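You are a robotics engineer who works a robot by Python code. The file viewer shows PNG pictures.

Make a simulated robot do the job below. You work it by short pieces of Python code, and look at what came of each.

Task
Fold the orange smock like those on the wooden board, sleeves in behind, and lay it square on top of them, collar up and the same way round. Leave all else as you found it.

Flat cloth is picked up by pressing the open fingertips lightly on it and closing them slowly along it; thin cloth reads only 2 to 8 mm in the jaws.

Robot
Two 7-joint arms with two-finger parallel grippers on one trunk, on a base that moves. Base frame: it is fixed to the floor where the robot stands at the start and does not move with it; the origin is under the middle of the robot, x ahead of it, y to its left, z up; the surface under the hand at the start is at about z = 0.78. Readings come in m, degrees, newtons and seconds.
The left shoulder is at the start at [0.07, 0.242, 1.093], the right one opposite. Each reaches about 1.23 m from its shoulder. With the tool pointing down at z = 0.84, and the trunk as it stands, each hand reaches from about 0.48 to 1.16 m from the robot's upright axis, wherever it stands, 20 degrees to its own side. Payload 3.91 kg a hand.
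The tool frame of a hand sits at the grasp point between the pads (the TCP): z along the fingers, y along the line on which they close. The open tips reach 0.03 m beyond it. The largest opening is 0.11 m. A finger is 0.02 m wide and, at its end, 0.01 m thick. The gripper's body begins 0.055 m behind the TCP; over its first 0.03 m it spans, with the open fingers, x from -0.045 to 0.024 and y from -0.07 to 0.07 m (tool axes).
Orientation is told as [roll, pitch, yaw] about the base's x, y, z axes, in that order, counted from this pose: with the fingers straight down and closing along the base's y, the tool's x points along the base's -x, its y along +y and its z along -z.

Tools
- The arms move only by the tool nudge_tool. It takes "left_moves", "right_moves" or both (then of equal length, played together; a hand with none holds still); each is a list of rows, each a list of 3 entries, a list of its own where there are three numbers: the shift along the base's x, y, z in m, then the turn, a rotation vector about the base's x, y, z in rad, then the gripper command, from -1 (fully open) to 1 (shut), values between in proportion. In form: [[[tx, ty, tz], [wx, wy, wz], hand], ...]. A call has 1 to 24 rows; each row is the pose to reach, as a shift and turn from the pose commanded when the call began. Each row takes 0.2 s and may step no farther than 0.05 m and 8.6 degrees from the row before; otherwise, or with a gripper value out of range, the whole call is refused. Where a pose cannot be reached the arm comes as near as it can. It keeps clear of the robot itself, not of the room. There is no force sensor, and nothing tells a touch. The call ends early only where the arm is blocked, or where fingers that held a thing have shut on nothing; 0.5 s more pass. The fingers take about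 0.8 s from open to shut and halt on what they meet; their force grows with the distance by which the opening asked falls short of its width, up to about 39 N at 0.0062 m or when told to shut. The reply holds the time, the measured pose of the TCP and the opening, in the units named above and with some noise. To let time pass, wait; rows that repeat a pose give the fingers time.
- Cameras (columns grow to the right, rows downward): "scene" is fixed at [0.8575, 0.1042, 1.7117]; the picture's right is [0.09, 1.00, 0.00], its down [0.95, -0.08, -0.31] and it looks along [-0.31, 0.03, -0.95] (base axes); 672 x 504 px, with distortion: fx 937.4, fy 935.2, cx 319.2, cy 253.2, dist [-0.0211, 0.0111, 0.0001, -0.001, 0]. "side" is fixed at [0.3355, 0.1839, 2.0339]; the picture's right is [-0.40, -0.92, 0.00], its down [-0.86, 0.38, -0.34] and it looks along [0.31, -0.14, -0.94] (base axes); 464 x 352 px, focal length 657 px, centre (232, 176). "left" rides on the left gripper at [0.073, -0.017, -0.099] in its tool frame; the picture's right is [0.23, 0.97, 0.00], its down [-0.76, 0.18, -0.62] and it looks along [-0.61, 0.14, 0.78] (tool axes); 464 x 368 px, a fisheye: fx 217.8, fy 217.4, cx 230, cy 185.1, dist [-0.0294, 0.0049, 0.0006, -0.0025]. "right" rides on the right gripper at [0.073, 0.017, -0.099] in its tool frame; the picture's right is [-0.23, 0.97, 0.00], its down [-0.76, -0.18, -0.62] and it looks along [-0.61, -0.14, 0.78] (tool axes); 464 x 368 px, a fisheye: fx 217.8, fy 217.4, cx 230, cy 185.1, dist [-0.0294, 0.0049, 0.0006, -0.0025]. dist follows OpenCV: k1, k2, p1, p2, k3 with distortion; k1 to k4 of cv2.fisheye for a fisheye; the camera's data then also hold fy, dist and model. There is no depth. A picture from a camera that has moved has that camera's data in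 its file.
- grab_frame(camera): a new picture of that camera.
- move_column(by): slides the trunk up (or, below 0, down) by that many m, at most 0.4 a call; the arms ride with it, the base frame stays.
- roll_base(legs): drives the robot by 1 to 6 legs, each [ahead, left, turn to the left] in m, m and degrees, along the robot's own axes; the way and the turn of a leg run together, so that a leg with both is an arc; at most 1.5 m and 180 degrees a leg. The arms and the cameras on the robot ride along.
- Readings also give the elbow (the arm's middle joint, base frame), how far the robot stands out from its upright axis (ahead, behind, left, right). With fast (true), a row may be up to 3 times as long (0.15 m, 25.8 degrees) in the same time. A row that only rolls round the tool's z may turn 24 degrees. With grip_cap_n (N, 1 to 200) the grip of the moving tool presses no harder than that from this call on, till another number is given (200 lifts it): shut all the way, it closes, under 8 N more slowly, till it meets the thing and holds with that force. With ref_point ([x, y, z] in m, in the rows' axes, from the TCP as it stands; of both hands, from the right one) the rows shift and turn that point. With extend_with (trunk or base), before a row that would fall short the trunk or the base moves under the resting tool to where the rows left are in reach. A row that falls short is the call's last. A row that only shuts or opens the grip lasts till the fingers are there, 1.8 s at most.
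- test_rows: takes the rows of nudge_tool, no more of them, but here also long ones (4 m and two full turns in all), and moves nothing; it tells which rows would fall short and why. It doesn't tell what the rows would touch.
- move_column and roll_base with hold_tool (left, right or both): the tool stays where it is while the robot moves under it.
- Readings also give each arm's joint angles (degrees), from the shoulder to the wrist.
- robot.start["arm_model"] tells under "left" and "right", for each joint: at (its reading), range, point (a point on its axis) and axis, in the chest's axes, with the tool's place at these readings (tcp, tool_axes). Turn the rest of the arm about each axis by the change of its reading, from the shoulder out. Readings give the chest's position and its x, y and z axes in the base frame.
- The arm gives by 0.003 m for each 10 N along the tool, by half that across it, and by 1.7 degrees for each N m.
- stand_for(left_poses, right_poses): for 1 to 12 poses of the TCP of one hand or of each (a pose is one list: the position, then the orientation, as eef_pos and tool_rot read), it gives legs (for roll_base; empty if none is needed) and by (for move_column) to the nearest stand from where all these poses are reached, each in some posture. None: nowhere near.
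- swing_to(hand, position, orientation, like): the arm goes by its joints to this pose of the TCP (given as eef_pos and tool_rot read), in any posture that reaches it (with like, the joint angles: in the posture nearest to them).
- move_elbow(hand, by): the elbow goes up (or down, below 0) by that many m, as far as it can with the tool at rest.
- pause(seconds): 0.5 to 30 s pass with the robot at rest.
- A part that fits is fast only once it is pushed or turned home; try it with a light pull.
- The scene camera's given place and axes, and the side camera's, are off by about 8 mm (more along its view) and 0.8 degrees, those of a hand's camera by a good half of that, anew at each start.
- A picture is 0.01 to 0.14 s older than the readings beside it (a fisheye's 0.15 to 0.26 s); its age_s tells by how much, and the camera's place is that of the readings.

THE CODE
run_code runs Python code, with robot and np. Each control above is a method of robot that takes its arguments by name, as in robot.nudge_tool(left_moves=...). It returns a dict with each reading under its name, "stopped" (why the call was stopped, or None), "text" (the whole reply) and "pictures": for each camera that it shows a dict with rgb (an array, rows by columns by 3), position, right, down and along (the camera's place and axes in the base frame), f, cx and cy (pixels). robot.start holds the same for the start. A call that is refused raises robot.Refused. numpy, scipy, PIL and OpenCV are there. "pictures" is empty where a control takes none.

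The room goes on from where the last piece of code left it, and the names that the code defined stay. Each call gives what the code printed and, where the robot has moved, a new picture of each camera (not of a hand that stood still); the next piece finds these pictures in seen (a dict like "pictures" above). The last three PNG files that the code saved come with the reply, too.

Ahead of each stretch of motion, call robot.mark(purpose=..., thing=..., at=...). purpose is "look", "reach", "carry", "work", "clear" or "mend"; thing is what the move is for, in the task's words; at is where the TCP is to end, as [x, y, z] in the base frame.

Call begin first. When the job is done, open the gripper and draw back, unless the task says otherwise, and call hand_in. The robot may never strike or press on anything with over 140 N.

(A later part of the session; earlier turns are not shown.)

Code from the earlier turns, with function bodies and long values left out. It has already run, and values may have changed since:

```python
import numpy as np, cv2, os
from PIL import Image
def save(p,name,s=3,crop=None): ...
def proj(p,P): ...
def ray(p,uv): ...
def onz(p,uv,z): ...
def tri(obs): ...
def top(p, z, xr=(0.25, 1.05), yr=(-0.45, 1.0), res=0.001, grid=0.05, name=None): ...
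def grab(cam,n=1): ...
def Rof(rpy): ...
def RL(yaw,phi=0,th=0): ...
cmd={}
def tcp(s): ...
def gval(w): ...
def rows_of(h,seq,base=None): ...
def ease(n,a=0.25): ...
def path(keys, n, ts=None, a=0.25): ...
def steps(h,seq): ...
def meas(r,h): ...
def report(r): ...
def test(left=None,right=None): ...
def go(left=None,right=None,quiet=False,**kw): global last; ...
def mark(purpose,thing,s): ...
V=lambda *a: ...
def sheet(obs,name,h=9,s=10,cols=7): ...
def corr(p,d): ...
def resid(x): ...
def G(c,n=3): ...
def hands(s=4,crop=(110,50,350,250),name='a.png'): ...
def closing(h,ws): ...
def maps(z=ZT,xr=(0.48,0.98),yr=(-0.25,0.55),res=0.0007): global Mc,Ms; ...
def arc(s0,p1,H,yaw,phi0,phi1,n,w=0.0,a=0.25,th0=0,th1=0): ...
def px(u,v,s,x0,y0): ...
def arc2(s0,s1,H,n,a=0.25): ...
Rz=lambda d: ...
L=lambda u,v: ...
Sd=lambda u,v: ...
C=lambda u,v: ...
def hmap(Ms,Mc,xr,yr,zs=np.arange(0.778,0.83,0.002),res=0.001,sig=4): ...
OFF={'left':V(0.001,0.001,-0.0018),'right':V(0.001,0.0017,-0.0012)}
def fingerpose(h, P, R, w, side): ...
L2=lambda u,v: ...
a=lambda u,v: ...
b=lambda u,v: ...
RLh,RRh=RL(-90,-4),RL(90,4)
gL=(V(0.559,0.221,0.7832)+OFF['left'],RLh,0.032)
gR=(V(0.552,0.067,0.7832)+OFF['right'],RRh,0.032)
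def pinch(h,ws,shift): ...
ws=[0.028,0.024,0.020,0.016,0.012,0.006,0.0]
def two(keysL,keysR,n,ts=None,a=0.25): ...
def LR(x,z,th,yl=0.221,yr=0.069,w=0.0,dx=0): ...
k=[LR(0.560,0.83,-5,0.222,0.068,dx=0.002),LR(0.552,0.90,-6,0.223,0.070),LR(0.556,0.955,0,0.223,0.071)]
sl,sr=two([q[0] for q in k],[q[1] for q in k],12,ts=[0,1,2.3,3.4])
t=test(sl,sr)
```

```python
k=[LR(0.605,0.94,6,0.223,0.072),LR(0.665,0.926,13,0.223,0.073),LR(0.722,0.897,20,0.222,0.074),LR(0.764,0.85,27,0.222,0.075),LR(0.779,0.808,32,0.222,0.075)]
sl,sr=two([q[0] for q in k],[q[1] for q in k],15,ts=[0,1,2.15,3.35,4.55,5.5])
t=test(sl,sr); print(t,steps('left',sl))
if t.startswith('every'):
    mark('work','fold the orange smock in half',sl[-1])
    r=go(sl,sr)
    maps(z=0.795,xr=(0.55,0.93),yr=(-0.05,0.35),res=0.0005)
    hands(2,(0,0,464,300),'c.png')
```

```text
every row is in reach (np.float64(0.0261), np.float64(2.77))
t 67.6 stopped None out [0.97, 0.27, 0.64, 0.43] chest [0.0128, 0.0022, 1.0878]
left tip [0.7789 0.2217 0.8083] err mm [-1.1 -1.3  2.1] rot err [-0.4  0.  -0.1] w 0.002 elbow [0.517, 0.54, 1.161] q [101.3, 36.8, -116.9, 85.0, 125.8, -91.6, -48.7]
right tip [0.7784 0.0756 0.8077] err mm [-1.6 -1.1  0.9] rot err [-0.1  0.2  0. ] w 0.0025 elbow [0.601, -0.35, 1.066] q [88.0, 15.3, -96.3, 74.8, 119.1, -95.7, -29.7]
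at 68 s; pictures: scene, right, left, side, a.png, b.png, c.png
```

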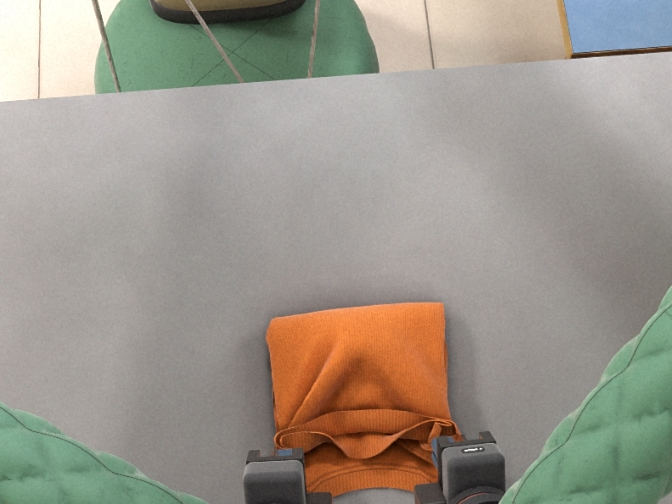

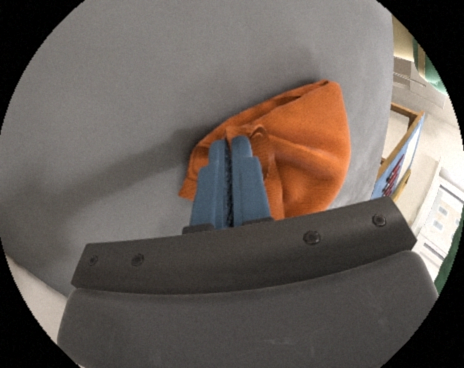

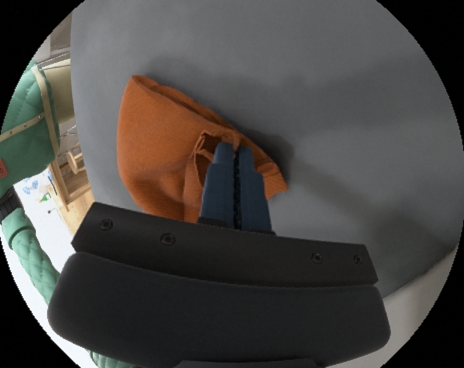

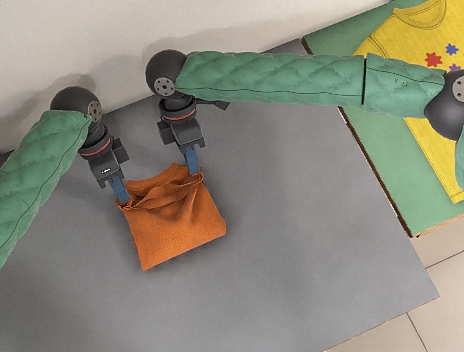

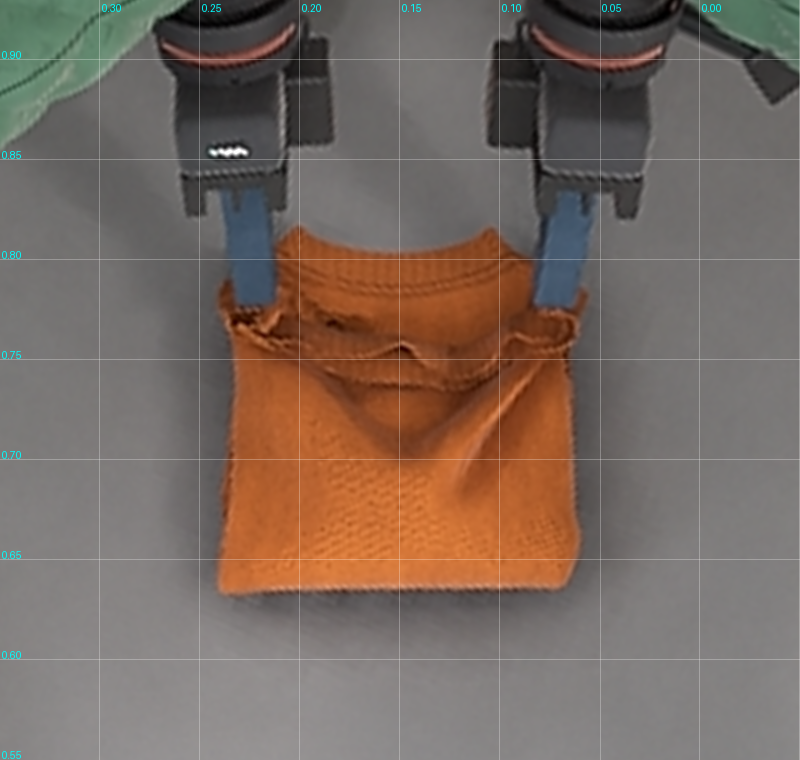

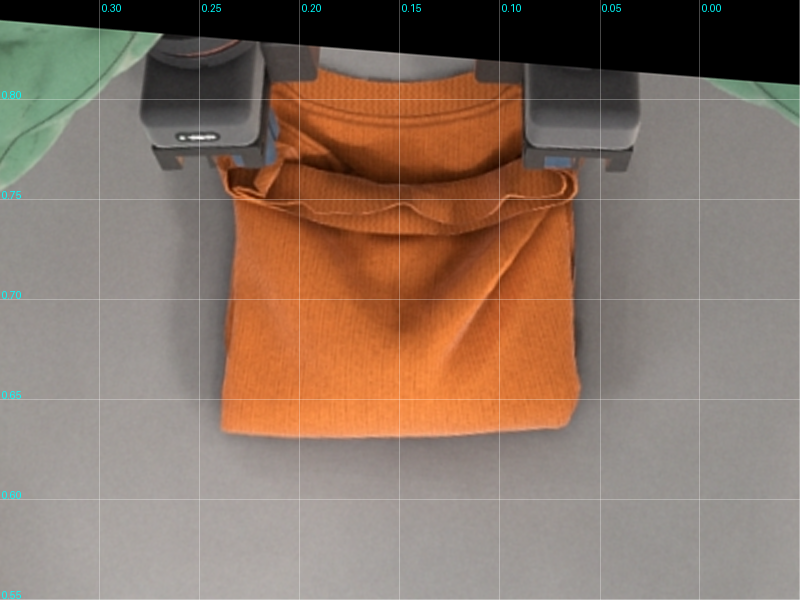

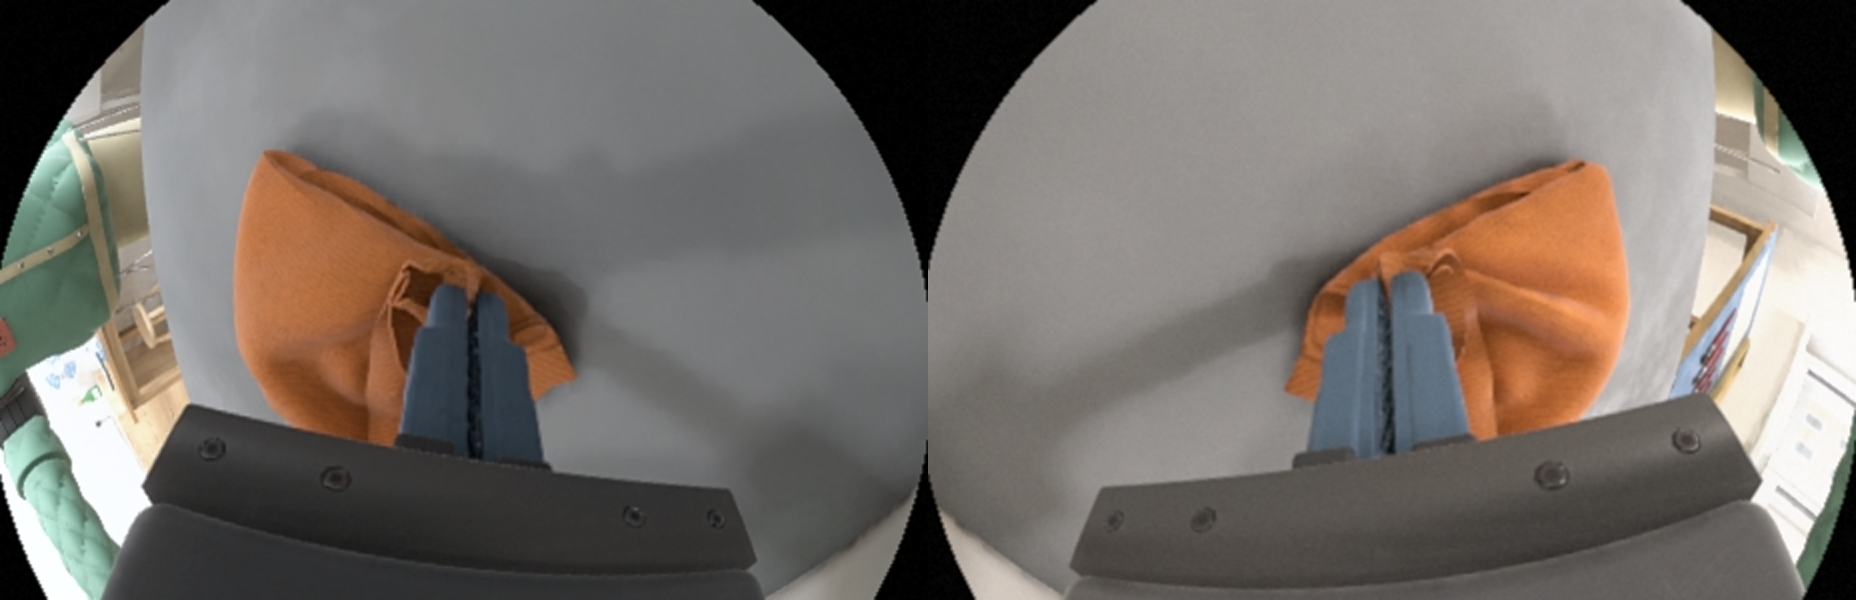

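```python
k1=LR(0.789,0.806,26,0.223,0.074)
sl,sr=two([k1[0]],[k1[1]],3,a=0.4)
k2=LR(0.795,0.804,24,0.223,0.074,w=0.013); k2b=LR(0.797,0.805,23,0.223,0.074,w=0.014)
sl+=[k2[0],k2b[0]]; sr+=[k2[1],k2b[1]]
k=[LR(0.818,0.812,17,0.223,0.074,w=0.014),LR(0.835,0.835,10,0.226,0.071,w=0.014),LR(0.825,0.875,3,0.235,0.062,w=0.014)]
sl+=path([k2b[0]]+[q[0] for q in k],8,ts=[0,1,2,3.2]); sr+=path([k2b[1]]+[q[1] for q in k],8,ts=[0,1,2,3.2])
t=test(sl,sr); print(t,steps('left',sl))
if t.startswith('every'):
    mark('clear','the hem of the orange smock',sl[-1])
    r=go(sl,sr)
    maps(z=0.795,xr=(0.55,0.93),yr=(-0.05,0.35),res=0.0005)
    hands(2,(0,0,464,300),'c.png')
```

```text
every row is in reach (np.float64(0.0167), np.float64(3.47))
t 72.3 stopped None out [0.9, 0.27, 0.68, 0.48] chest [0.0122, 0.002, 1.0881]
left tip [0.8243 0.2353 0.8754] err mm [-1.7 -0.7  2.2] rot err [-0.3  0.2 -0.1] w 0.014 elbow [0.47, 0.586, 1.215] q [109.8, 42.8, -116.6, 95.6, 108.4, -74.9, -43.6]
right tip [0.8248 0.0625 0.8749] err mm [-1.2 -1.2  1.1] rot err [-0.3 -0.   0. ] w 0.0134 elbow [0.587, -0.393, 1.147] q [97.0, 20.0, -98.3, 86.7, 100.7, -82.0, -24.5]
at 72 s; pictures: scene, right, left, side, a.png, b.png, c.png
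```

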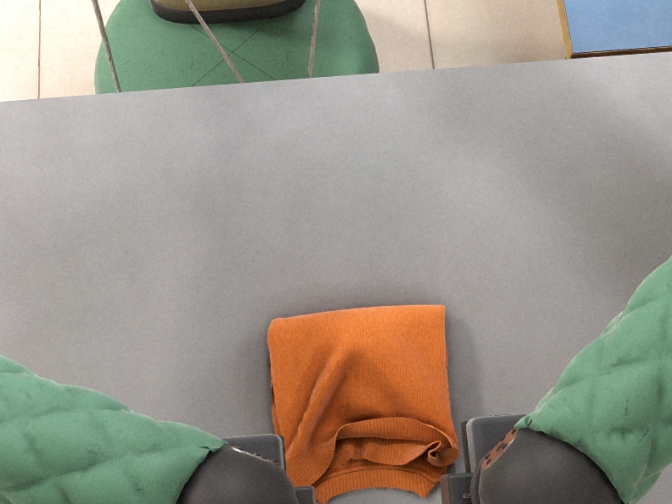

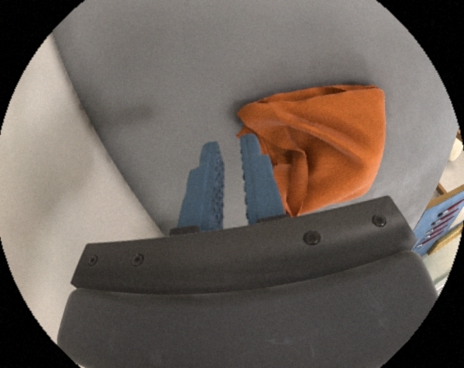

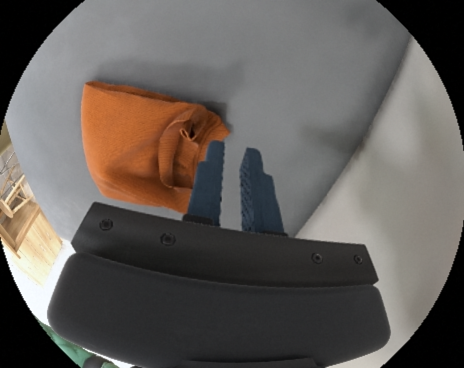

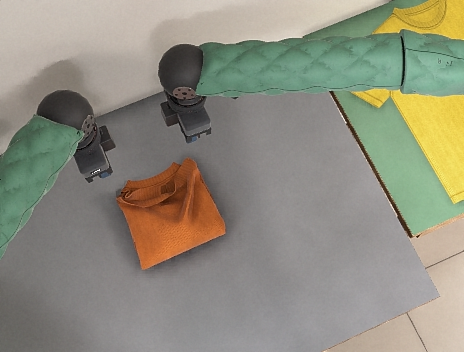

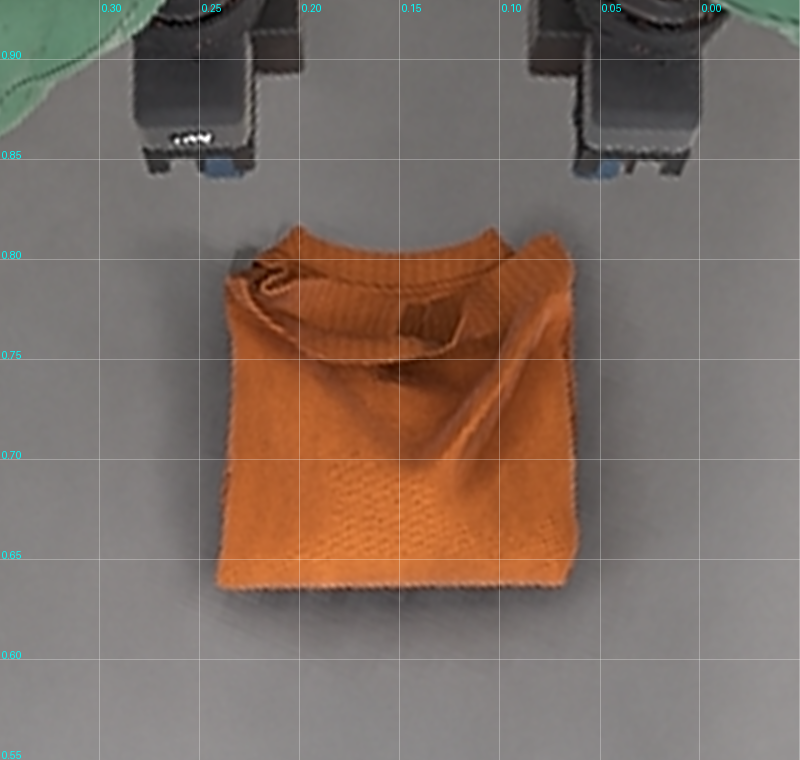

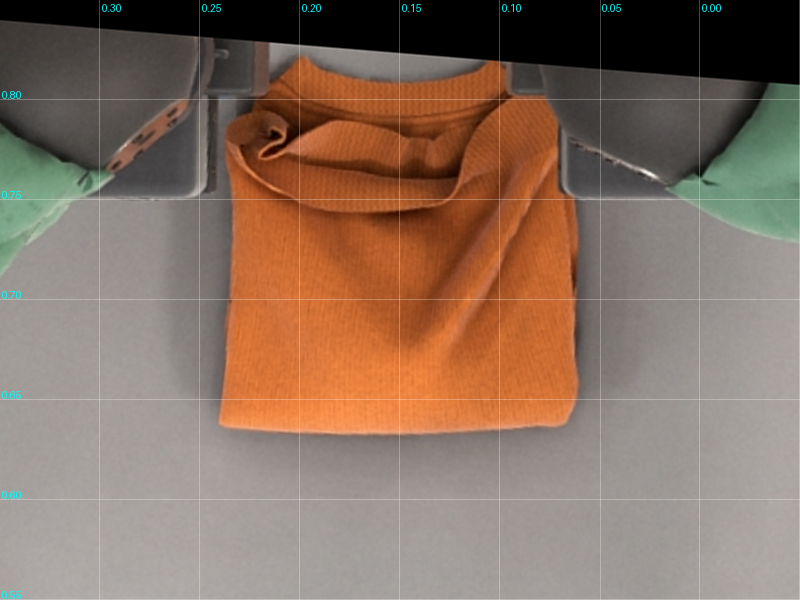

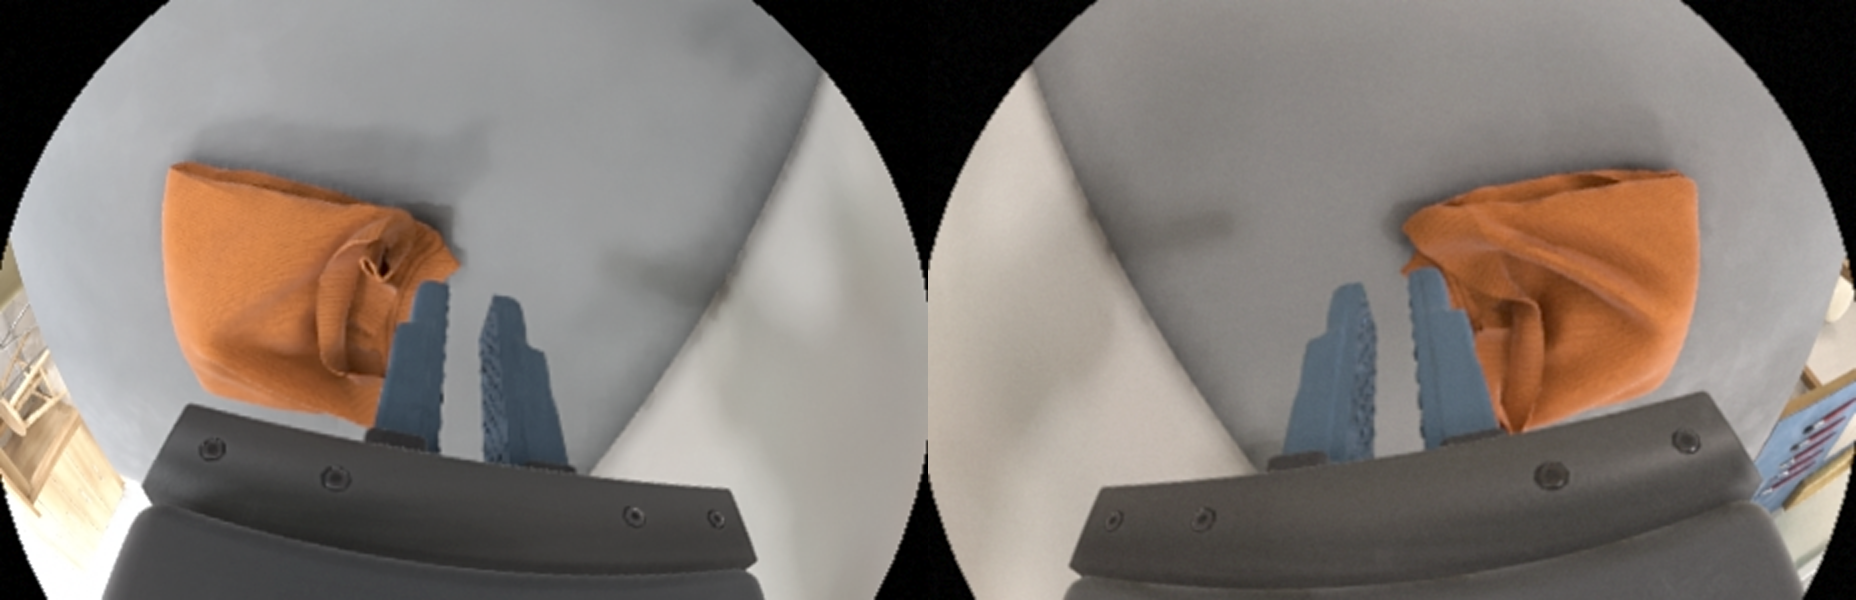

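```python
Ml=G('left',6);Mr=G('right',6)
save(Ml,'a.png',8,(75,70,245,220)); save(Mc,'b.png',6,(255,290,470,504)); save(Mr,'c.png',8,(225,70,395,225))
def mvs(views,xr,yr,zs=np.arange(0.778,0.84,0.002),res=0.001,sig=4):
    cs=[]
    f=lambda im:(lambda l:cv2.GaussianBlur(l,(0,0),1.5)-cv2.GaussianBlur(l,(0,0),7))(np.log(im+20))
    g=lambda im:cv2.GaussianBlur(im,(0,0),sig)
    for z in zs:
        I=[f(top(p,z,xr,yr,res,grid=0)[...,0].astype(np.float32)) for p in views]
        c=[g(I[i]*I[j])/np.sqrt(g(I[i]**2)*g(I[j]**2)+1e-10) for i in range(len(I)) for j in range(i)]
        cs.append(np.mean(c,0))
    cs=np.array(cs); return zs[cs.argmax(0)],cs.max(0)
H,Cf=mvs([Ms,Mc,Ml,Mr],(0.62,0.83),(0.05,0.25))
print('y   ',[round(0.25-j*0.001,2) for j in range(10,200,10)])
for x in np.arange(0.80,0.63,-0.01):
    i=int(round((0.83-x)/0.001)); print('%.2f'%x,' '.join(('%3d'%round((H[i,j]-0.78)*1000) if Cf[i,j]>0.55 else '  .') for j in range(10,200,10)))
```

```text
y    [0.24, 0.23, 0.22, 0.21, 0.2, 0.19, 0.18, 0.17, 0.16, 0.15, 0.14, 0.13, 0.12, 0.11, 0.1, 0.09, 0.08, 0.07, 0.06]
0.80   .   .   .   .  18   .   .   .   .   .   .   .   .   .   .   .   .   .   .
0.79   .   .   .   .  30   .   .   .   .   .   .   .   .   .   .   .   .   .   .
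0.78   .   .  40   .  32  26  16  14  10   .   .  40   .   .   .   .   2   .   .
0.77  28   .   .   .   .  16  10  10  12  12  14   .  24  22  20  24  28   .   .
0.76  28  30   .   .   .  56  14  12  16  18  16  24  26   .  18  30  30   .  36
0.75  30  30  32  32  28  22  22  22  22  24  24  24   .   .  32  36   .   .  36
0.74  30  30  32  32  30  24  22  24  24  24  22  16   .  34  32   .  26  24   .
0.73  30  28  26  24  38  40  32  30  24  24  22   .  26  36  34   .  28  22   .
0.72   .  24  26  40  50  40  40  32  34  32  32  30  40  50  34   .  28  24  26
0.71   8  24  26  40  28  58  44  46   .  36  36  36  42  56  22  32  26  24  26
0.70   .  22  24   .  42  50  56  48  48  50  48  48  58   .  22  36  24  24   .
0.69   4  22  24   .   .   .   .  48   .  52  52  50  48  26  40  28  28  22   .
0.68   .  24  30   .   .   .  50  58  58  54  52  50  46  44  52   .  26  20   .
0.67  22  24  28   .   .   .   .  54   .  30  52  50   .  44   .   .  26  24  26
0.66  22  22  26   .   .   .  40  40   .   .  46  46  40   .   .   .  30  24  26
0.65  20  20  22  24  26  28  30  30  32  32  32  30  30  30  28  24  22  24  26
0.64  16  16  20  22  24  26  26  28  28  28  28  28  28  26  24  22  20  20  26
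0.63  18  20  22  24  26  26  28  28  28  30  30  28  28  28  26  24  22  20  22
at 72 s; pictures: a.png, b.png, c.png
```

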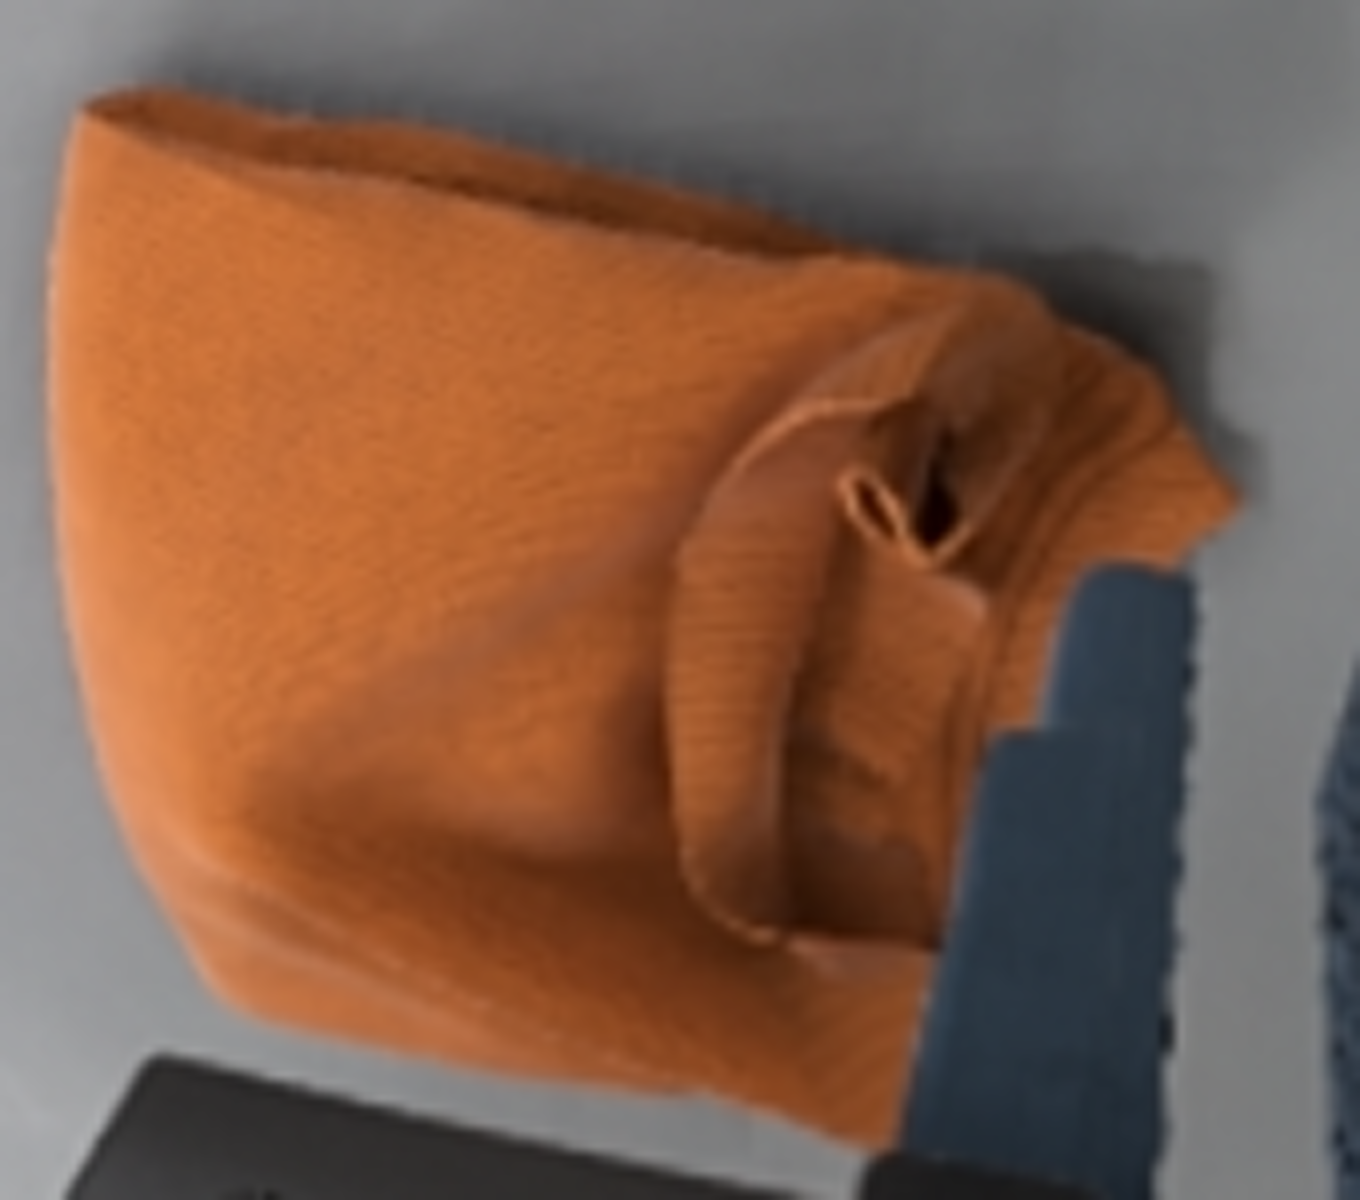

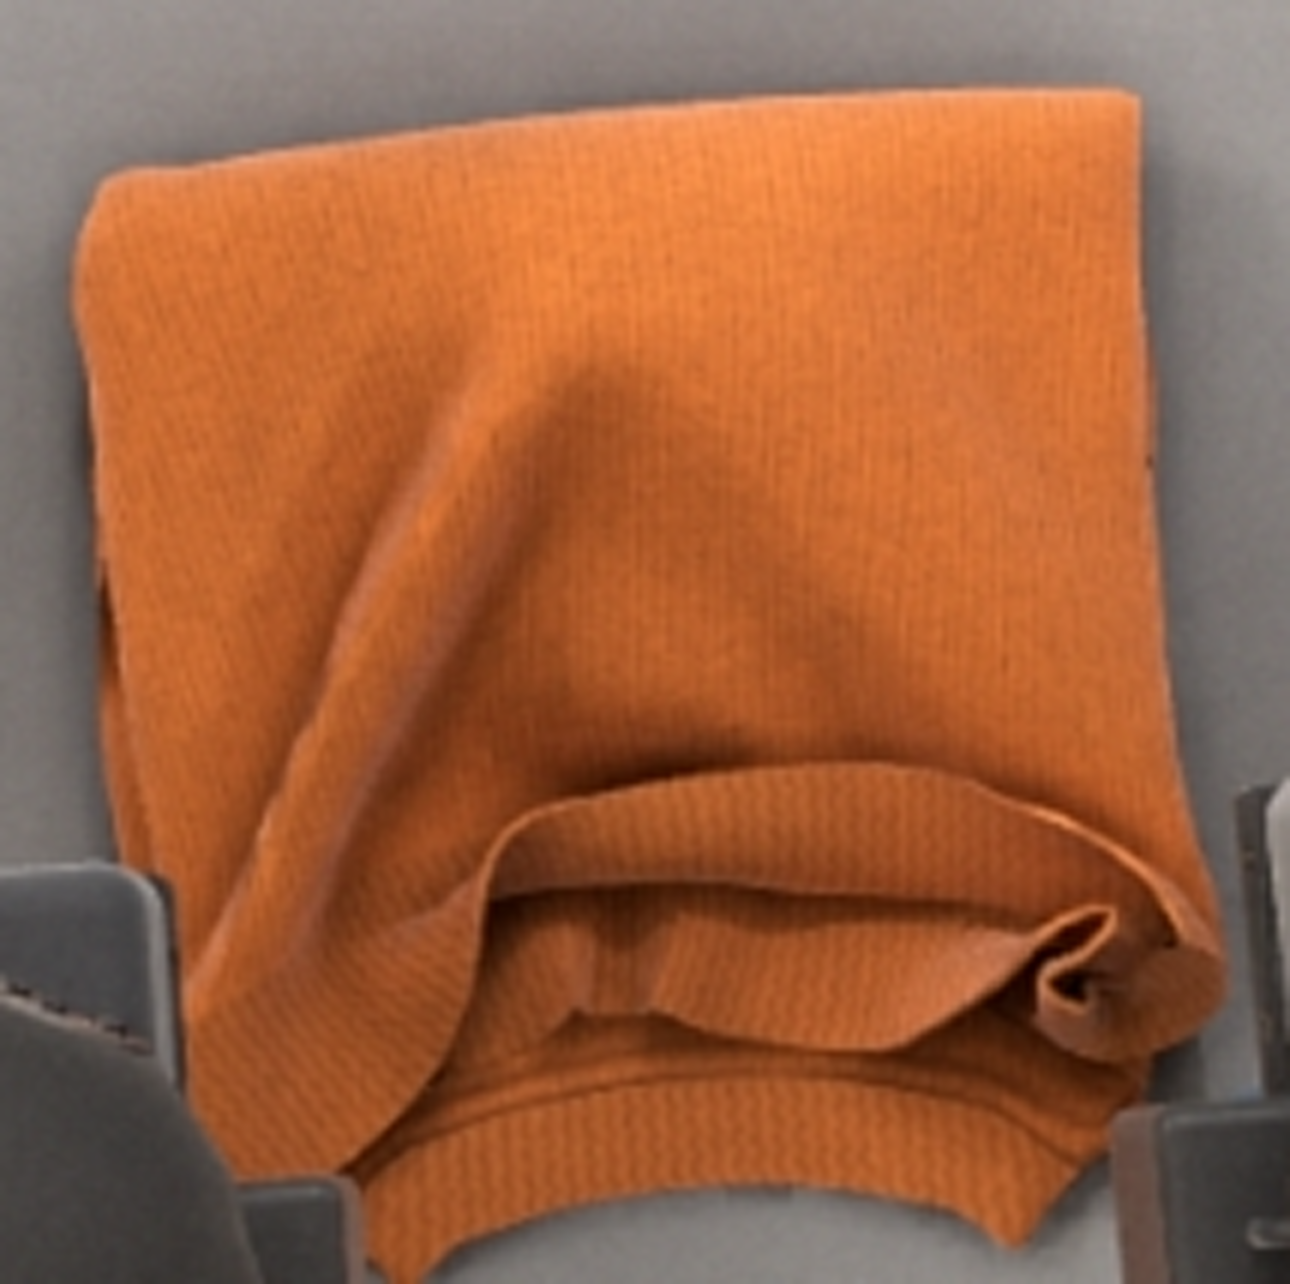

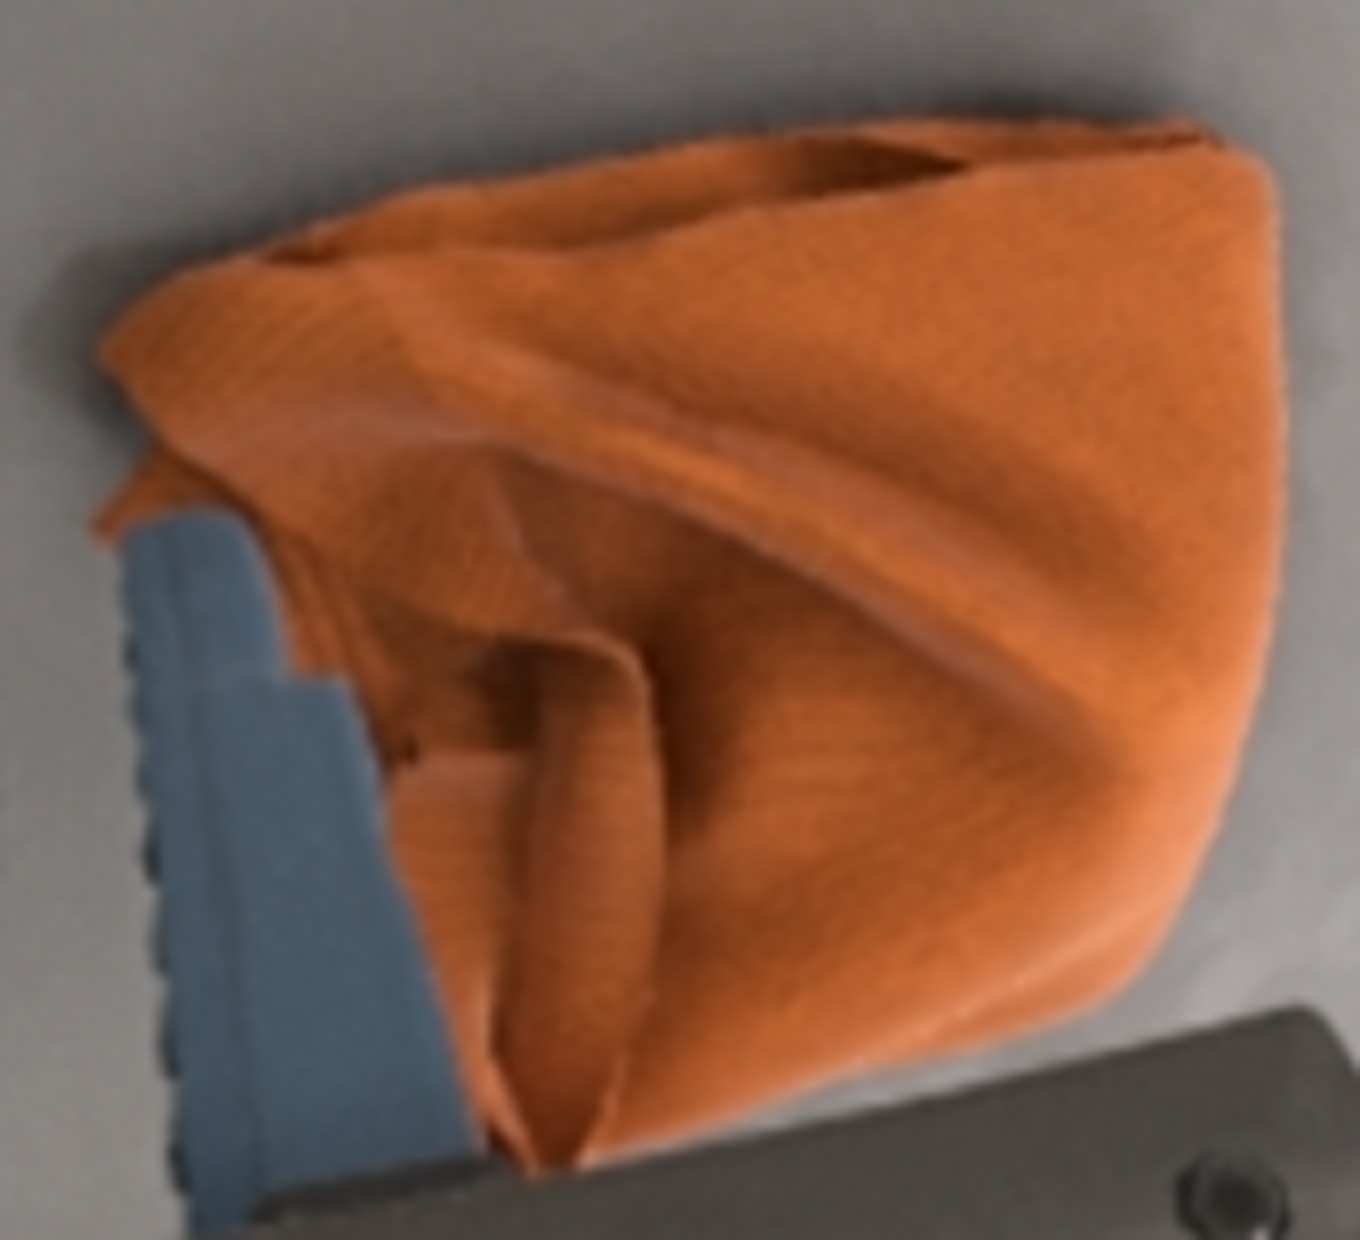

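```python
def back(s,deg):  # world pose -> the equal pose for the unturned base
    Q=Rz(-deg); return (Q.apply(s[0]),Q*s[1],s[2])
def NF(xn,xf,y,z,phi,yaw=0,pit=6,w=0.0,yf=None):
    Q=Rz(yaw)
    return (V(xn,y,z),Q*RL(0,phi,-pit),w),(V(xf,y if yf is None else yf,z),Q*RL(180,phi,pit),w)
pre=[((V(0.70,0.33,0.87),RL(-45,-20),0.04),(V(0.75,0.11,0.87),RL(135,0),0.03)),((V(0.64,0.33,0.86),RL(0,-35,-6),0.045),(V(0.678,0.148,0.80),RL(180,0),0.03)),((V(0.64,0.33,0.86),RL(0,-35,-6),0.045),(V(0.81,0.17,0.81),RL(180,0),0.05)),
     NF(0.652,0.778,0.24,0.84,-35),NF(0.652,0.778,0.212,0.787,-35),NF(0.652,0.778,0.17,0.92,-5),NF(0.652,0.778,0.17,1.02,20)]
for D in (30,35,40,45):
  for ph1,ph2 in ((25,50),(30,60),(35,70)):
    k=pre+[tuple(back(s,D) for s in q) for q in (NF(0.474,0.60,0.81,1.02,ph1,-3),NF(0.47,0.596,0.72,0.93,(ph1+ph2)/2,-3),NF(0.467,0.593,0.665,0.845,ph2,-3),NF(0.467,0.593,0.60,0.86,ph2,-3))]
    print(D,ph1,ph2,test([q[0] for q in k],[q[1] for q in k]))
```

```text
30 25 50 every row is in reach
30 30 60 every row is in reach
30 35 70 every row is in reach
35 25 50 every row is in reach
35 30 60 every row is in reach
35 35 70 every row is in reach
40 25 50 every row is in reach
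40 30 60 every row is in reach
40 35 70 every row is in reach
45 25 50 every row is in reach
45 30 60 every row is in reach
45 35 70 every row is in reach
at 72 s; pictures: scene, side
```

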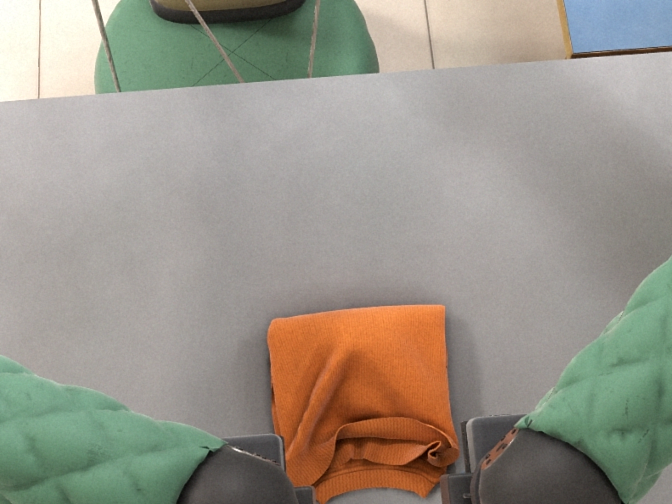

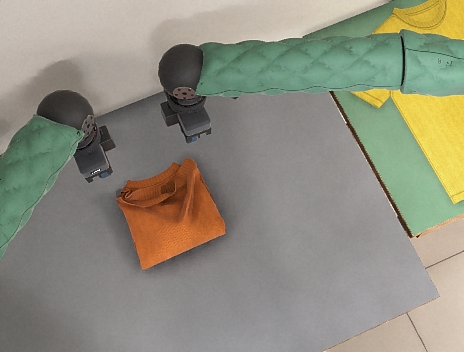

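```python
pL=(V(0.652,0.30,0.845)+OFF['left'],RL(0,-35,-6),0.045)
hov=(V(0.679,0.146,0.85)+OFF['right'],RL(180,0),0.03); prs=(V(0.679,0.146,0.797)+OFF['right'],RL(180,0),0.03)
sl=path([cmd['left'],(V(0.75,0.30,0.875),RL(-50,-18,-2),0.03),pL],17)
sr=path([cmd['right'],(V(0.74,0.115,0.878),RL(140,1,1),0.022),hov,prs],20,ts=[0,7.5,14,19])
t=test(sl+[sl[-1]]*3,sr); print(t,steps('left',sl),steps('right',sr))
if t.startswith('every'):
    mark('work','pat the folded orange smock flat',prs)
    r=go(sl,sr)
    hands(2,(0,0,464,300),'c.png')
```

```text
every row is in reach (np.float64(0.0185), np.float64(6.76)) (np.float64(0.017), np.float64(7.89))
t 77.4 stopped None out [0.78, 0.27, 0.84, 0.42] chest [0.0092, 0.004, 1.0873]
left tip [0.6521 0.3007 0.8446] err mm [-0.9 -0.3  1.4] rot err [ 0.2 -0.1  0.1] w 0.044 elbow [0.26, 0.747, 1.144] q [112.1, 72.0, -122.3, 120.0, 115.5, -49.7, 32.4]
right tip [0.6792 0.147  0.7996] err mm [-0.8 -0.7  3.8] rot err [ 0.1 -0.   0. ] w 0.0284 elbow [0.602, -0.347, 1.105] q [92.5, 14.9, -99.5, 101.5, 90.2, -80.6, -93.6]
at 77 s; pictures: scene, right, left, side, c.png
```

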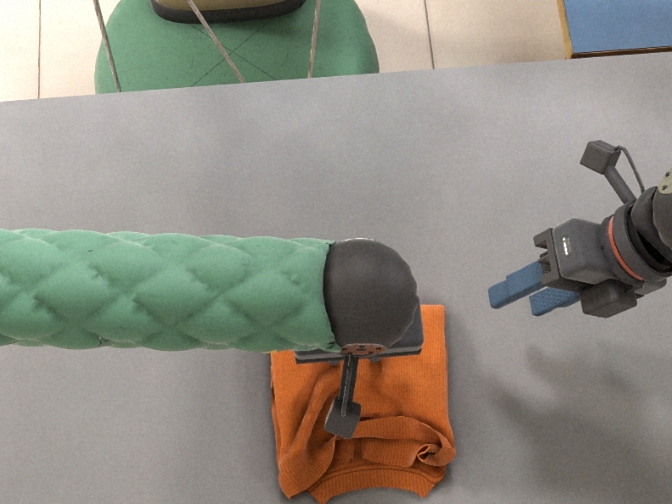

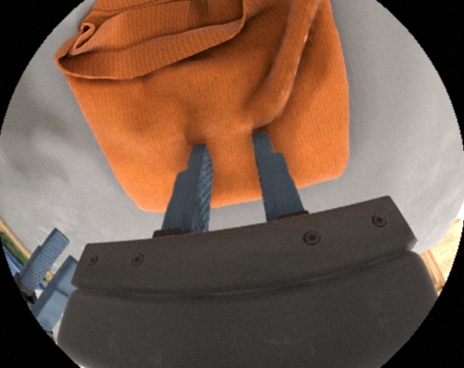

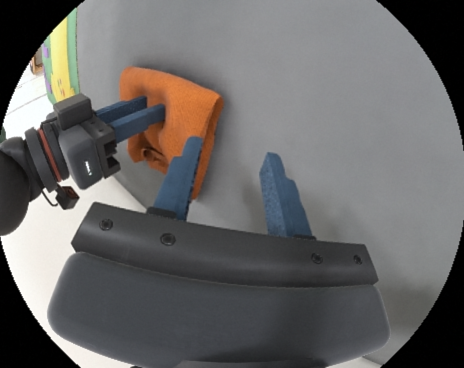

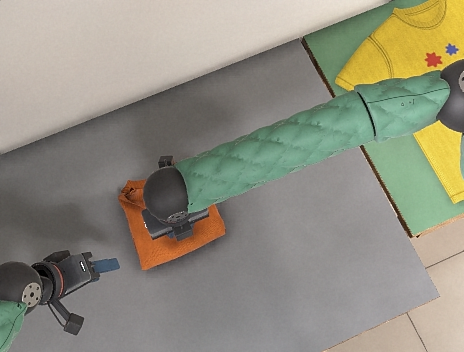

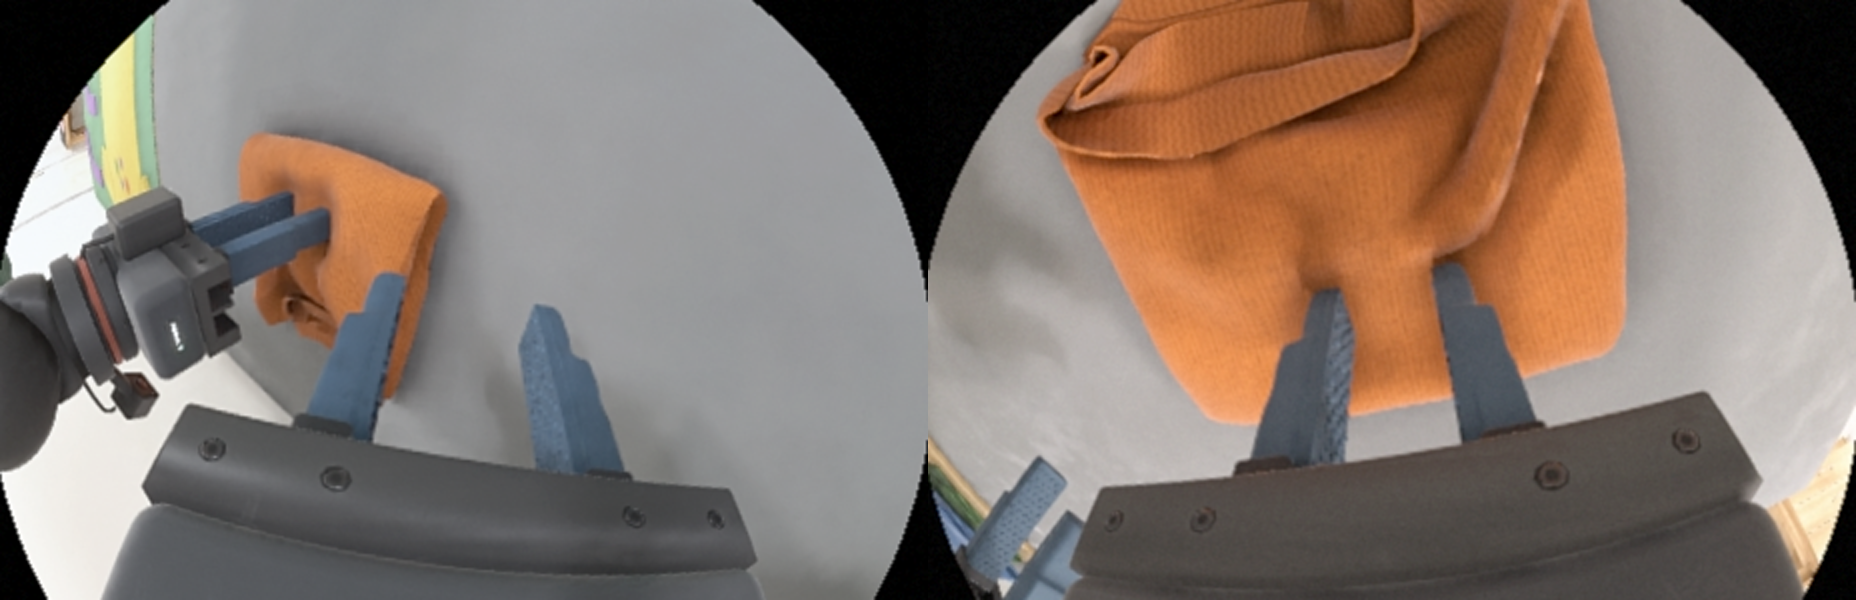

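```python
Mr=G('right',4);Mc=G('scene',4)
ims=[]
for z in (0.805,0.815,0.825):
    a=top(Mr,z,(0.70,0.82),(0.08,0.26),0.0004,0.02); b=top(Mc,z,(0.70,0.82),(0.08,0.26),0.0004,0.02)
    ims.append(np.vstack([a,b]))
Image.fromarray(np.hstack(ims)).save('a.png')
```

```text
at 77 s; pictures: a.png
```

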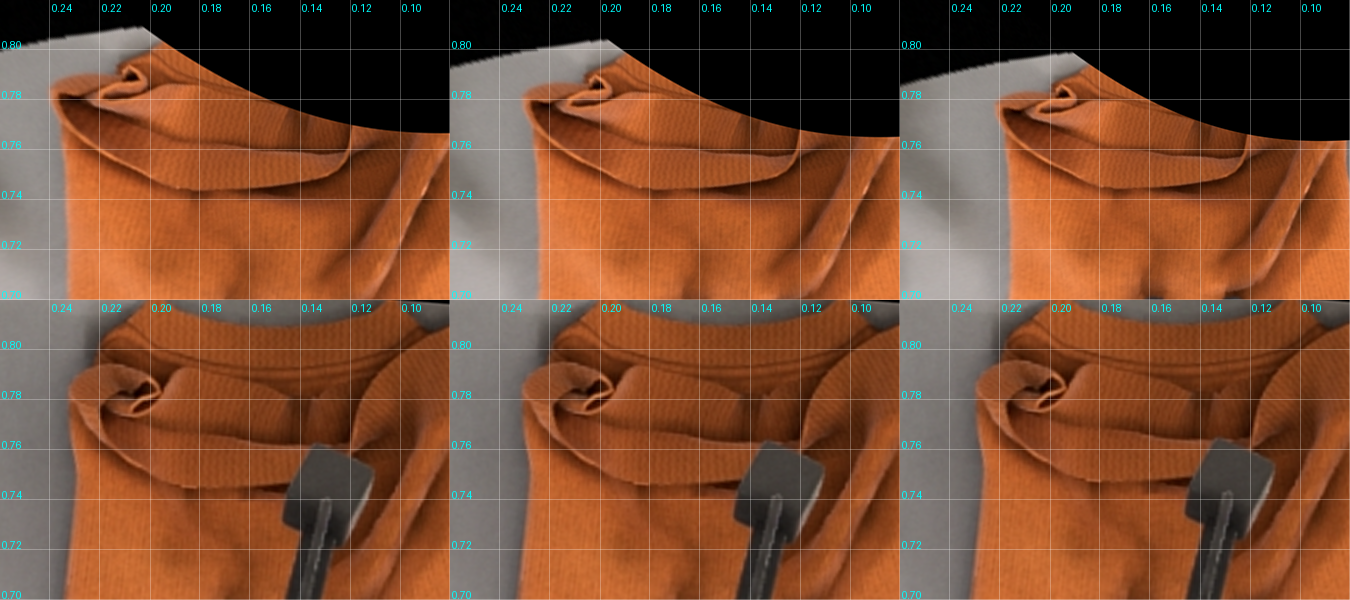

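```python
O=OFF['right']
k=[cmd['right'],(V(0.683,0.150,0.826)+O,RL(180,0,-3),0.034),(V(0.708,0.168,0.829)+O,RL(180,0,-7),0.036),(V(0.728,0.177,0.809)+O,RL(180,0,-10),0.036),
   (V(0.765,0.178,0.805)+O,RL(180,0,-10),0.036),(V(0.815,0.178,0.799)+O,RL(180,0,-8),0.036),(V(0.832,0.19,0.82)+O,RL(180,-4,-3),0.04),(V(0.80,0.245,0.862)+O,RL(180,-22,4),0.045)]
sr=path(k,24,ts=[0,2.5,4.7,7.2,10.5,15,17.5,23],a=0.1)
t=test(right=sr); print(t,steps('right',sr))
if t.startswith('every'):
    mark('work','smooth the hem of the orange smock',sr[-1])
    r=go(right=sr)
    maps(z=0.797,xr=(0.58,0.88),yr=(0.0,0.32),res=0.0004)
    hands(2,(0,0,464,300),'c.png')
```

```text
every row is in reach (np.float64(0.0174), np.float64(3.65))
t 82.7 stopped None out [0.91, 0.27, 0.84, 0.31] chest [0.0103, 0.0061, 1.0877]
left tip [0.6523 0.3003 0.845 ] err mm [-0.7 -0.7  1.8] rot err [0.2 0.  0.1] w 0.044 elbow [0.261, 0.747, 1.145] q [112.2, 71.9, -122.3, 120.2, 115.3, -49.7, 32.8]
right tip [0.7999 0.2457 0.8614] err mm [-1.1 -1.   0.6] rot err [-0.3  0.2 -0.2] w 0.0444 elbow [0.597, -0.127, 1.141] q [96.6, -8.4, -102.2, 62.6, 97.5, -103.2, -111.3]
at 83 s; pictures: scene, right, side, a.png, b.png, c.png
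```

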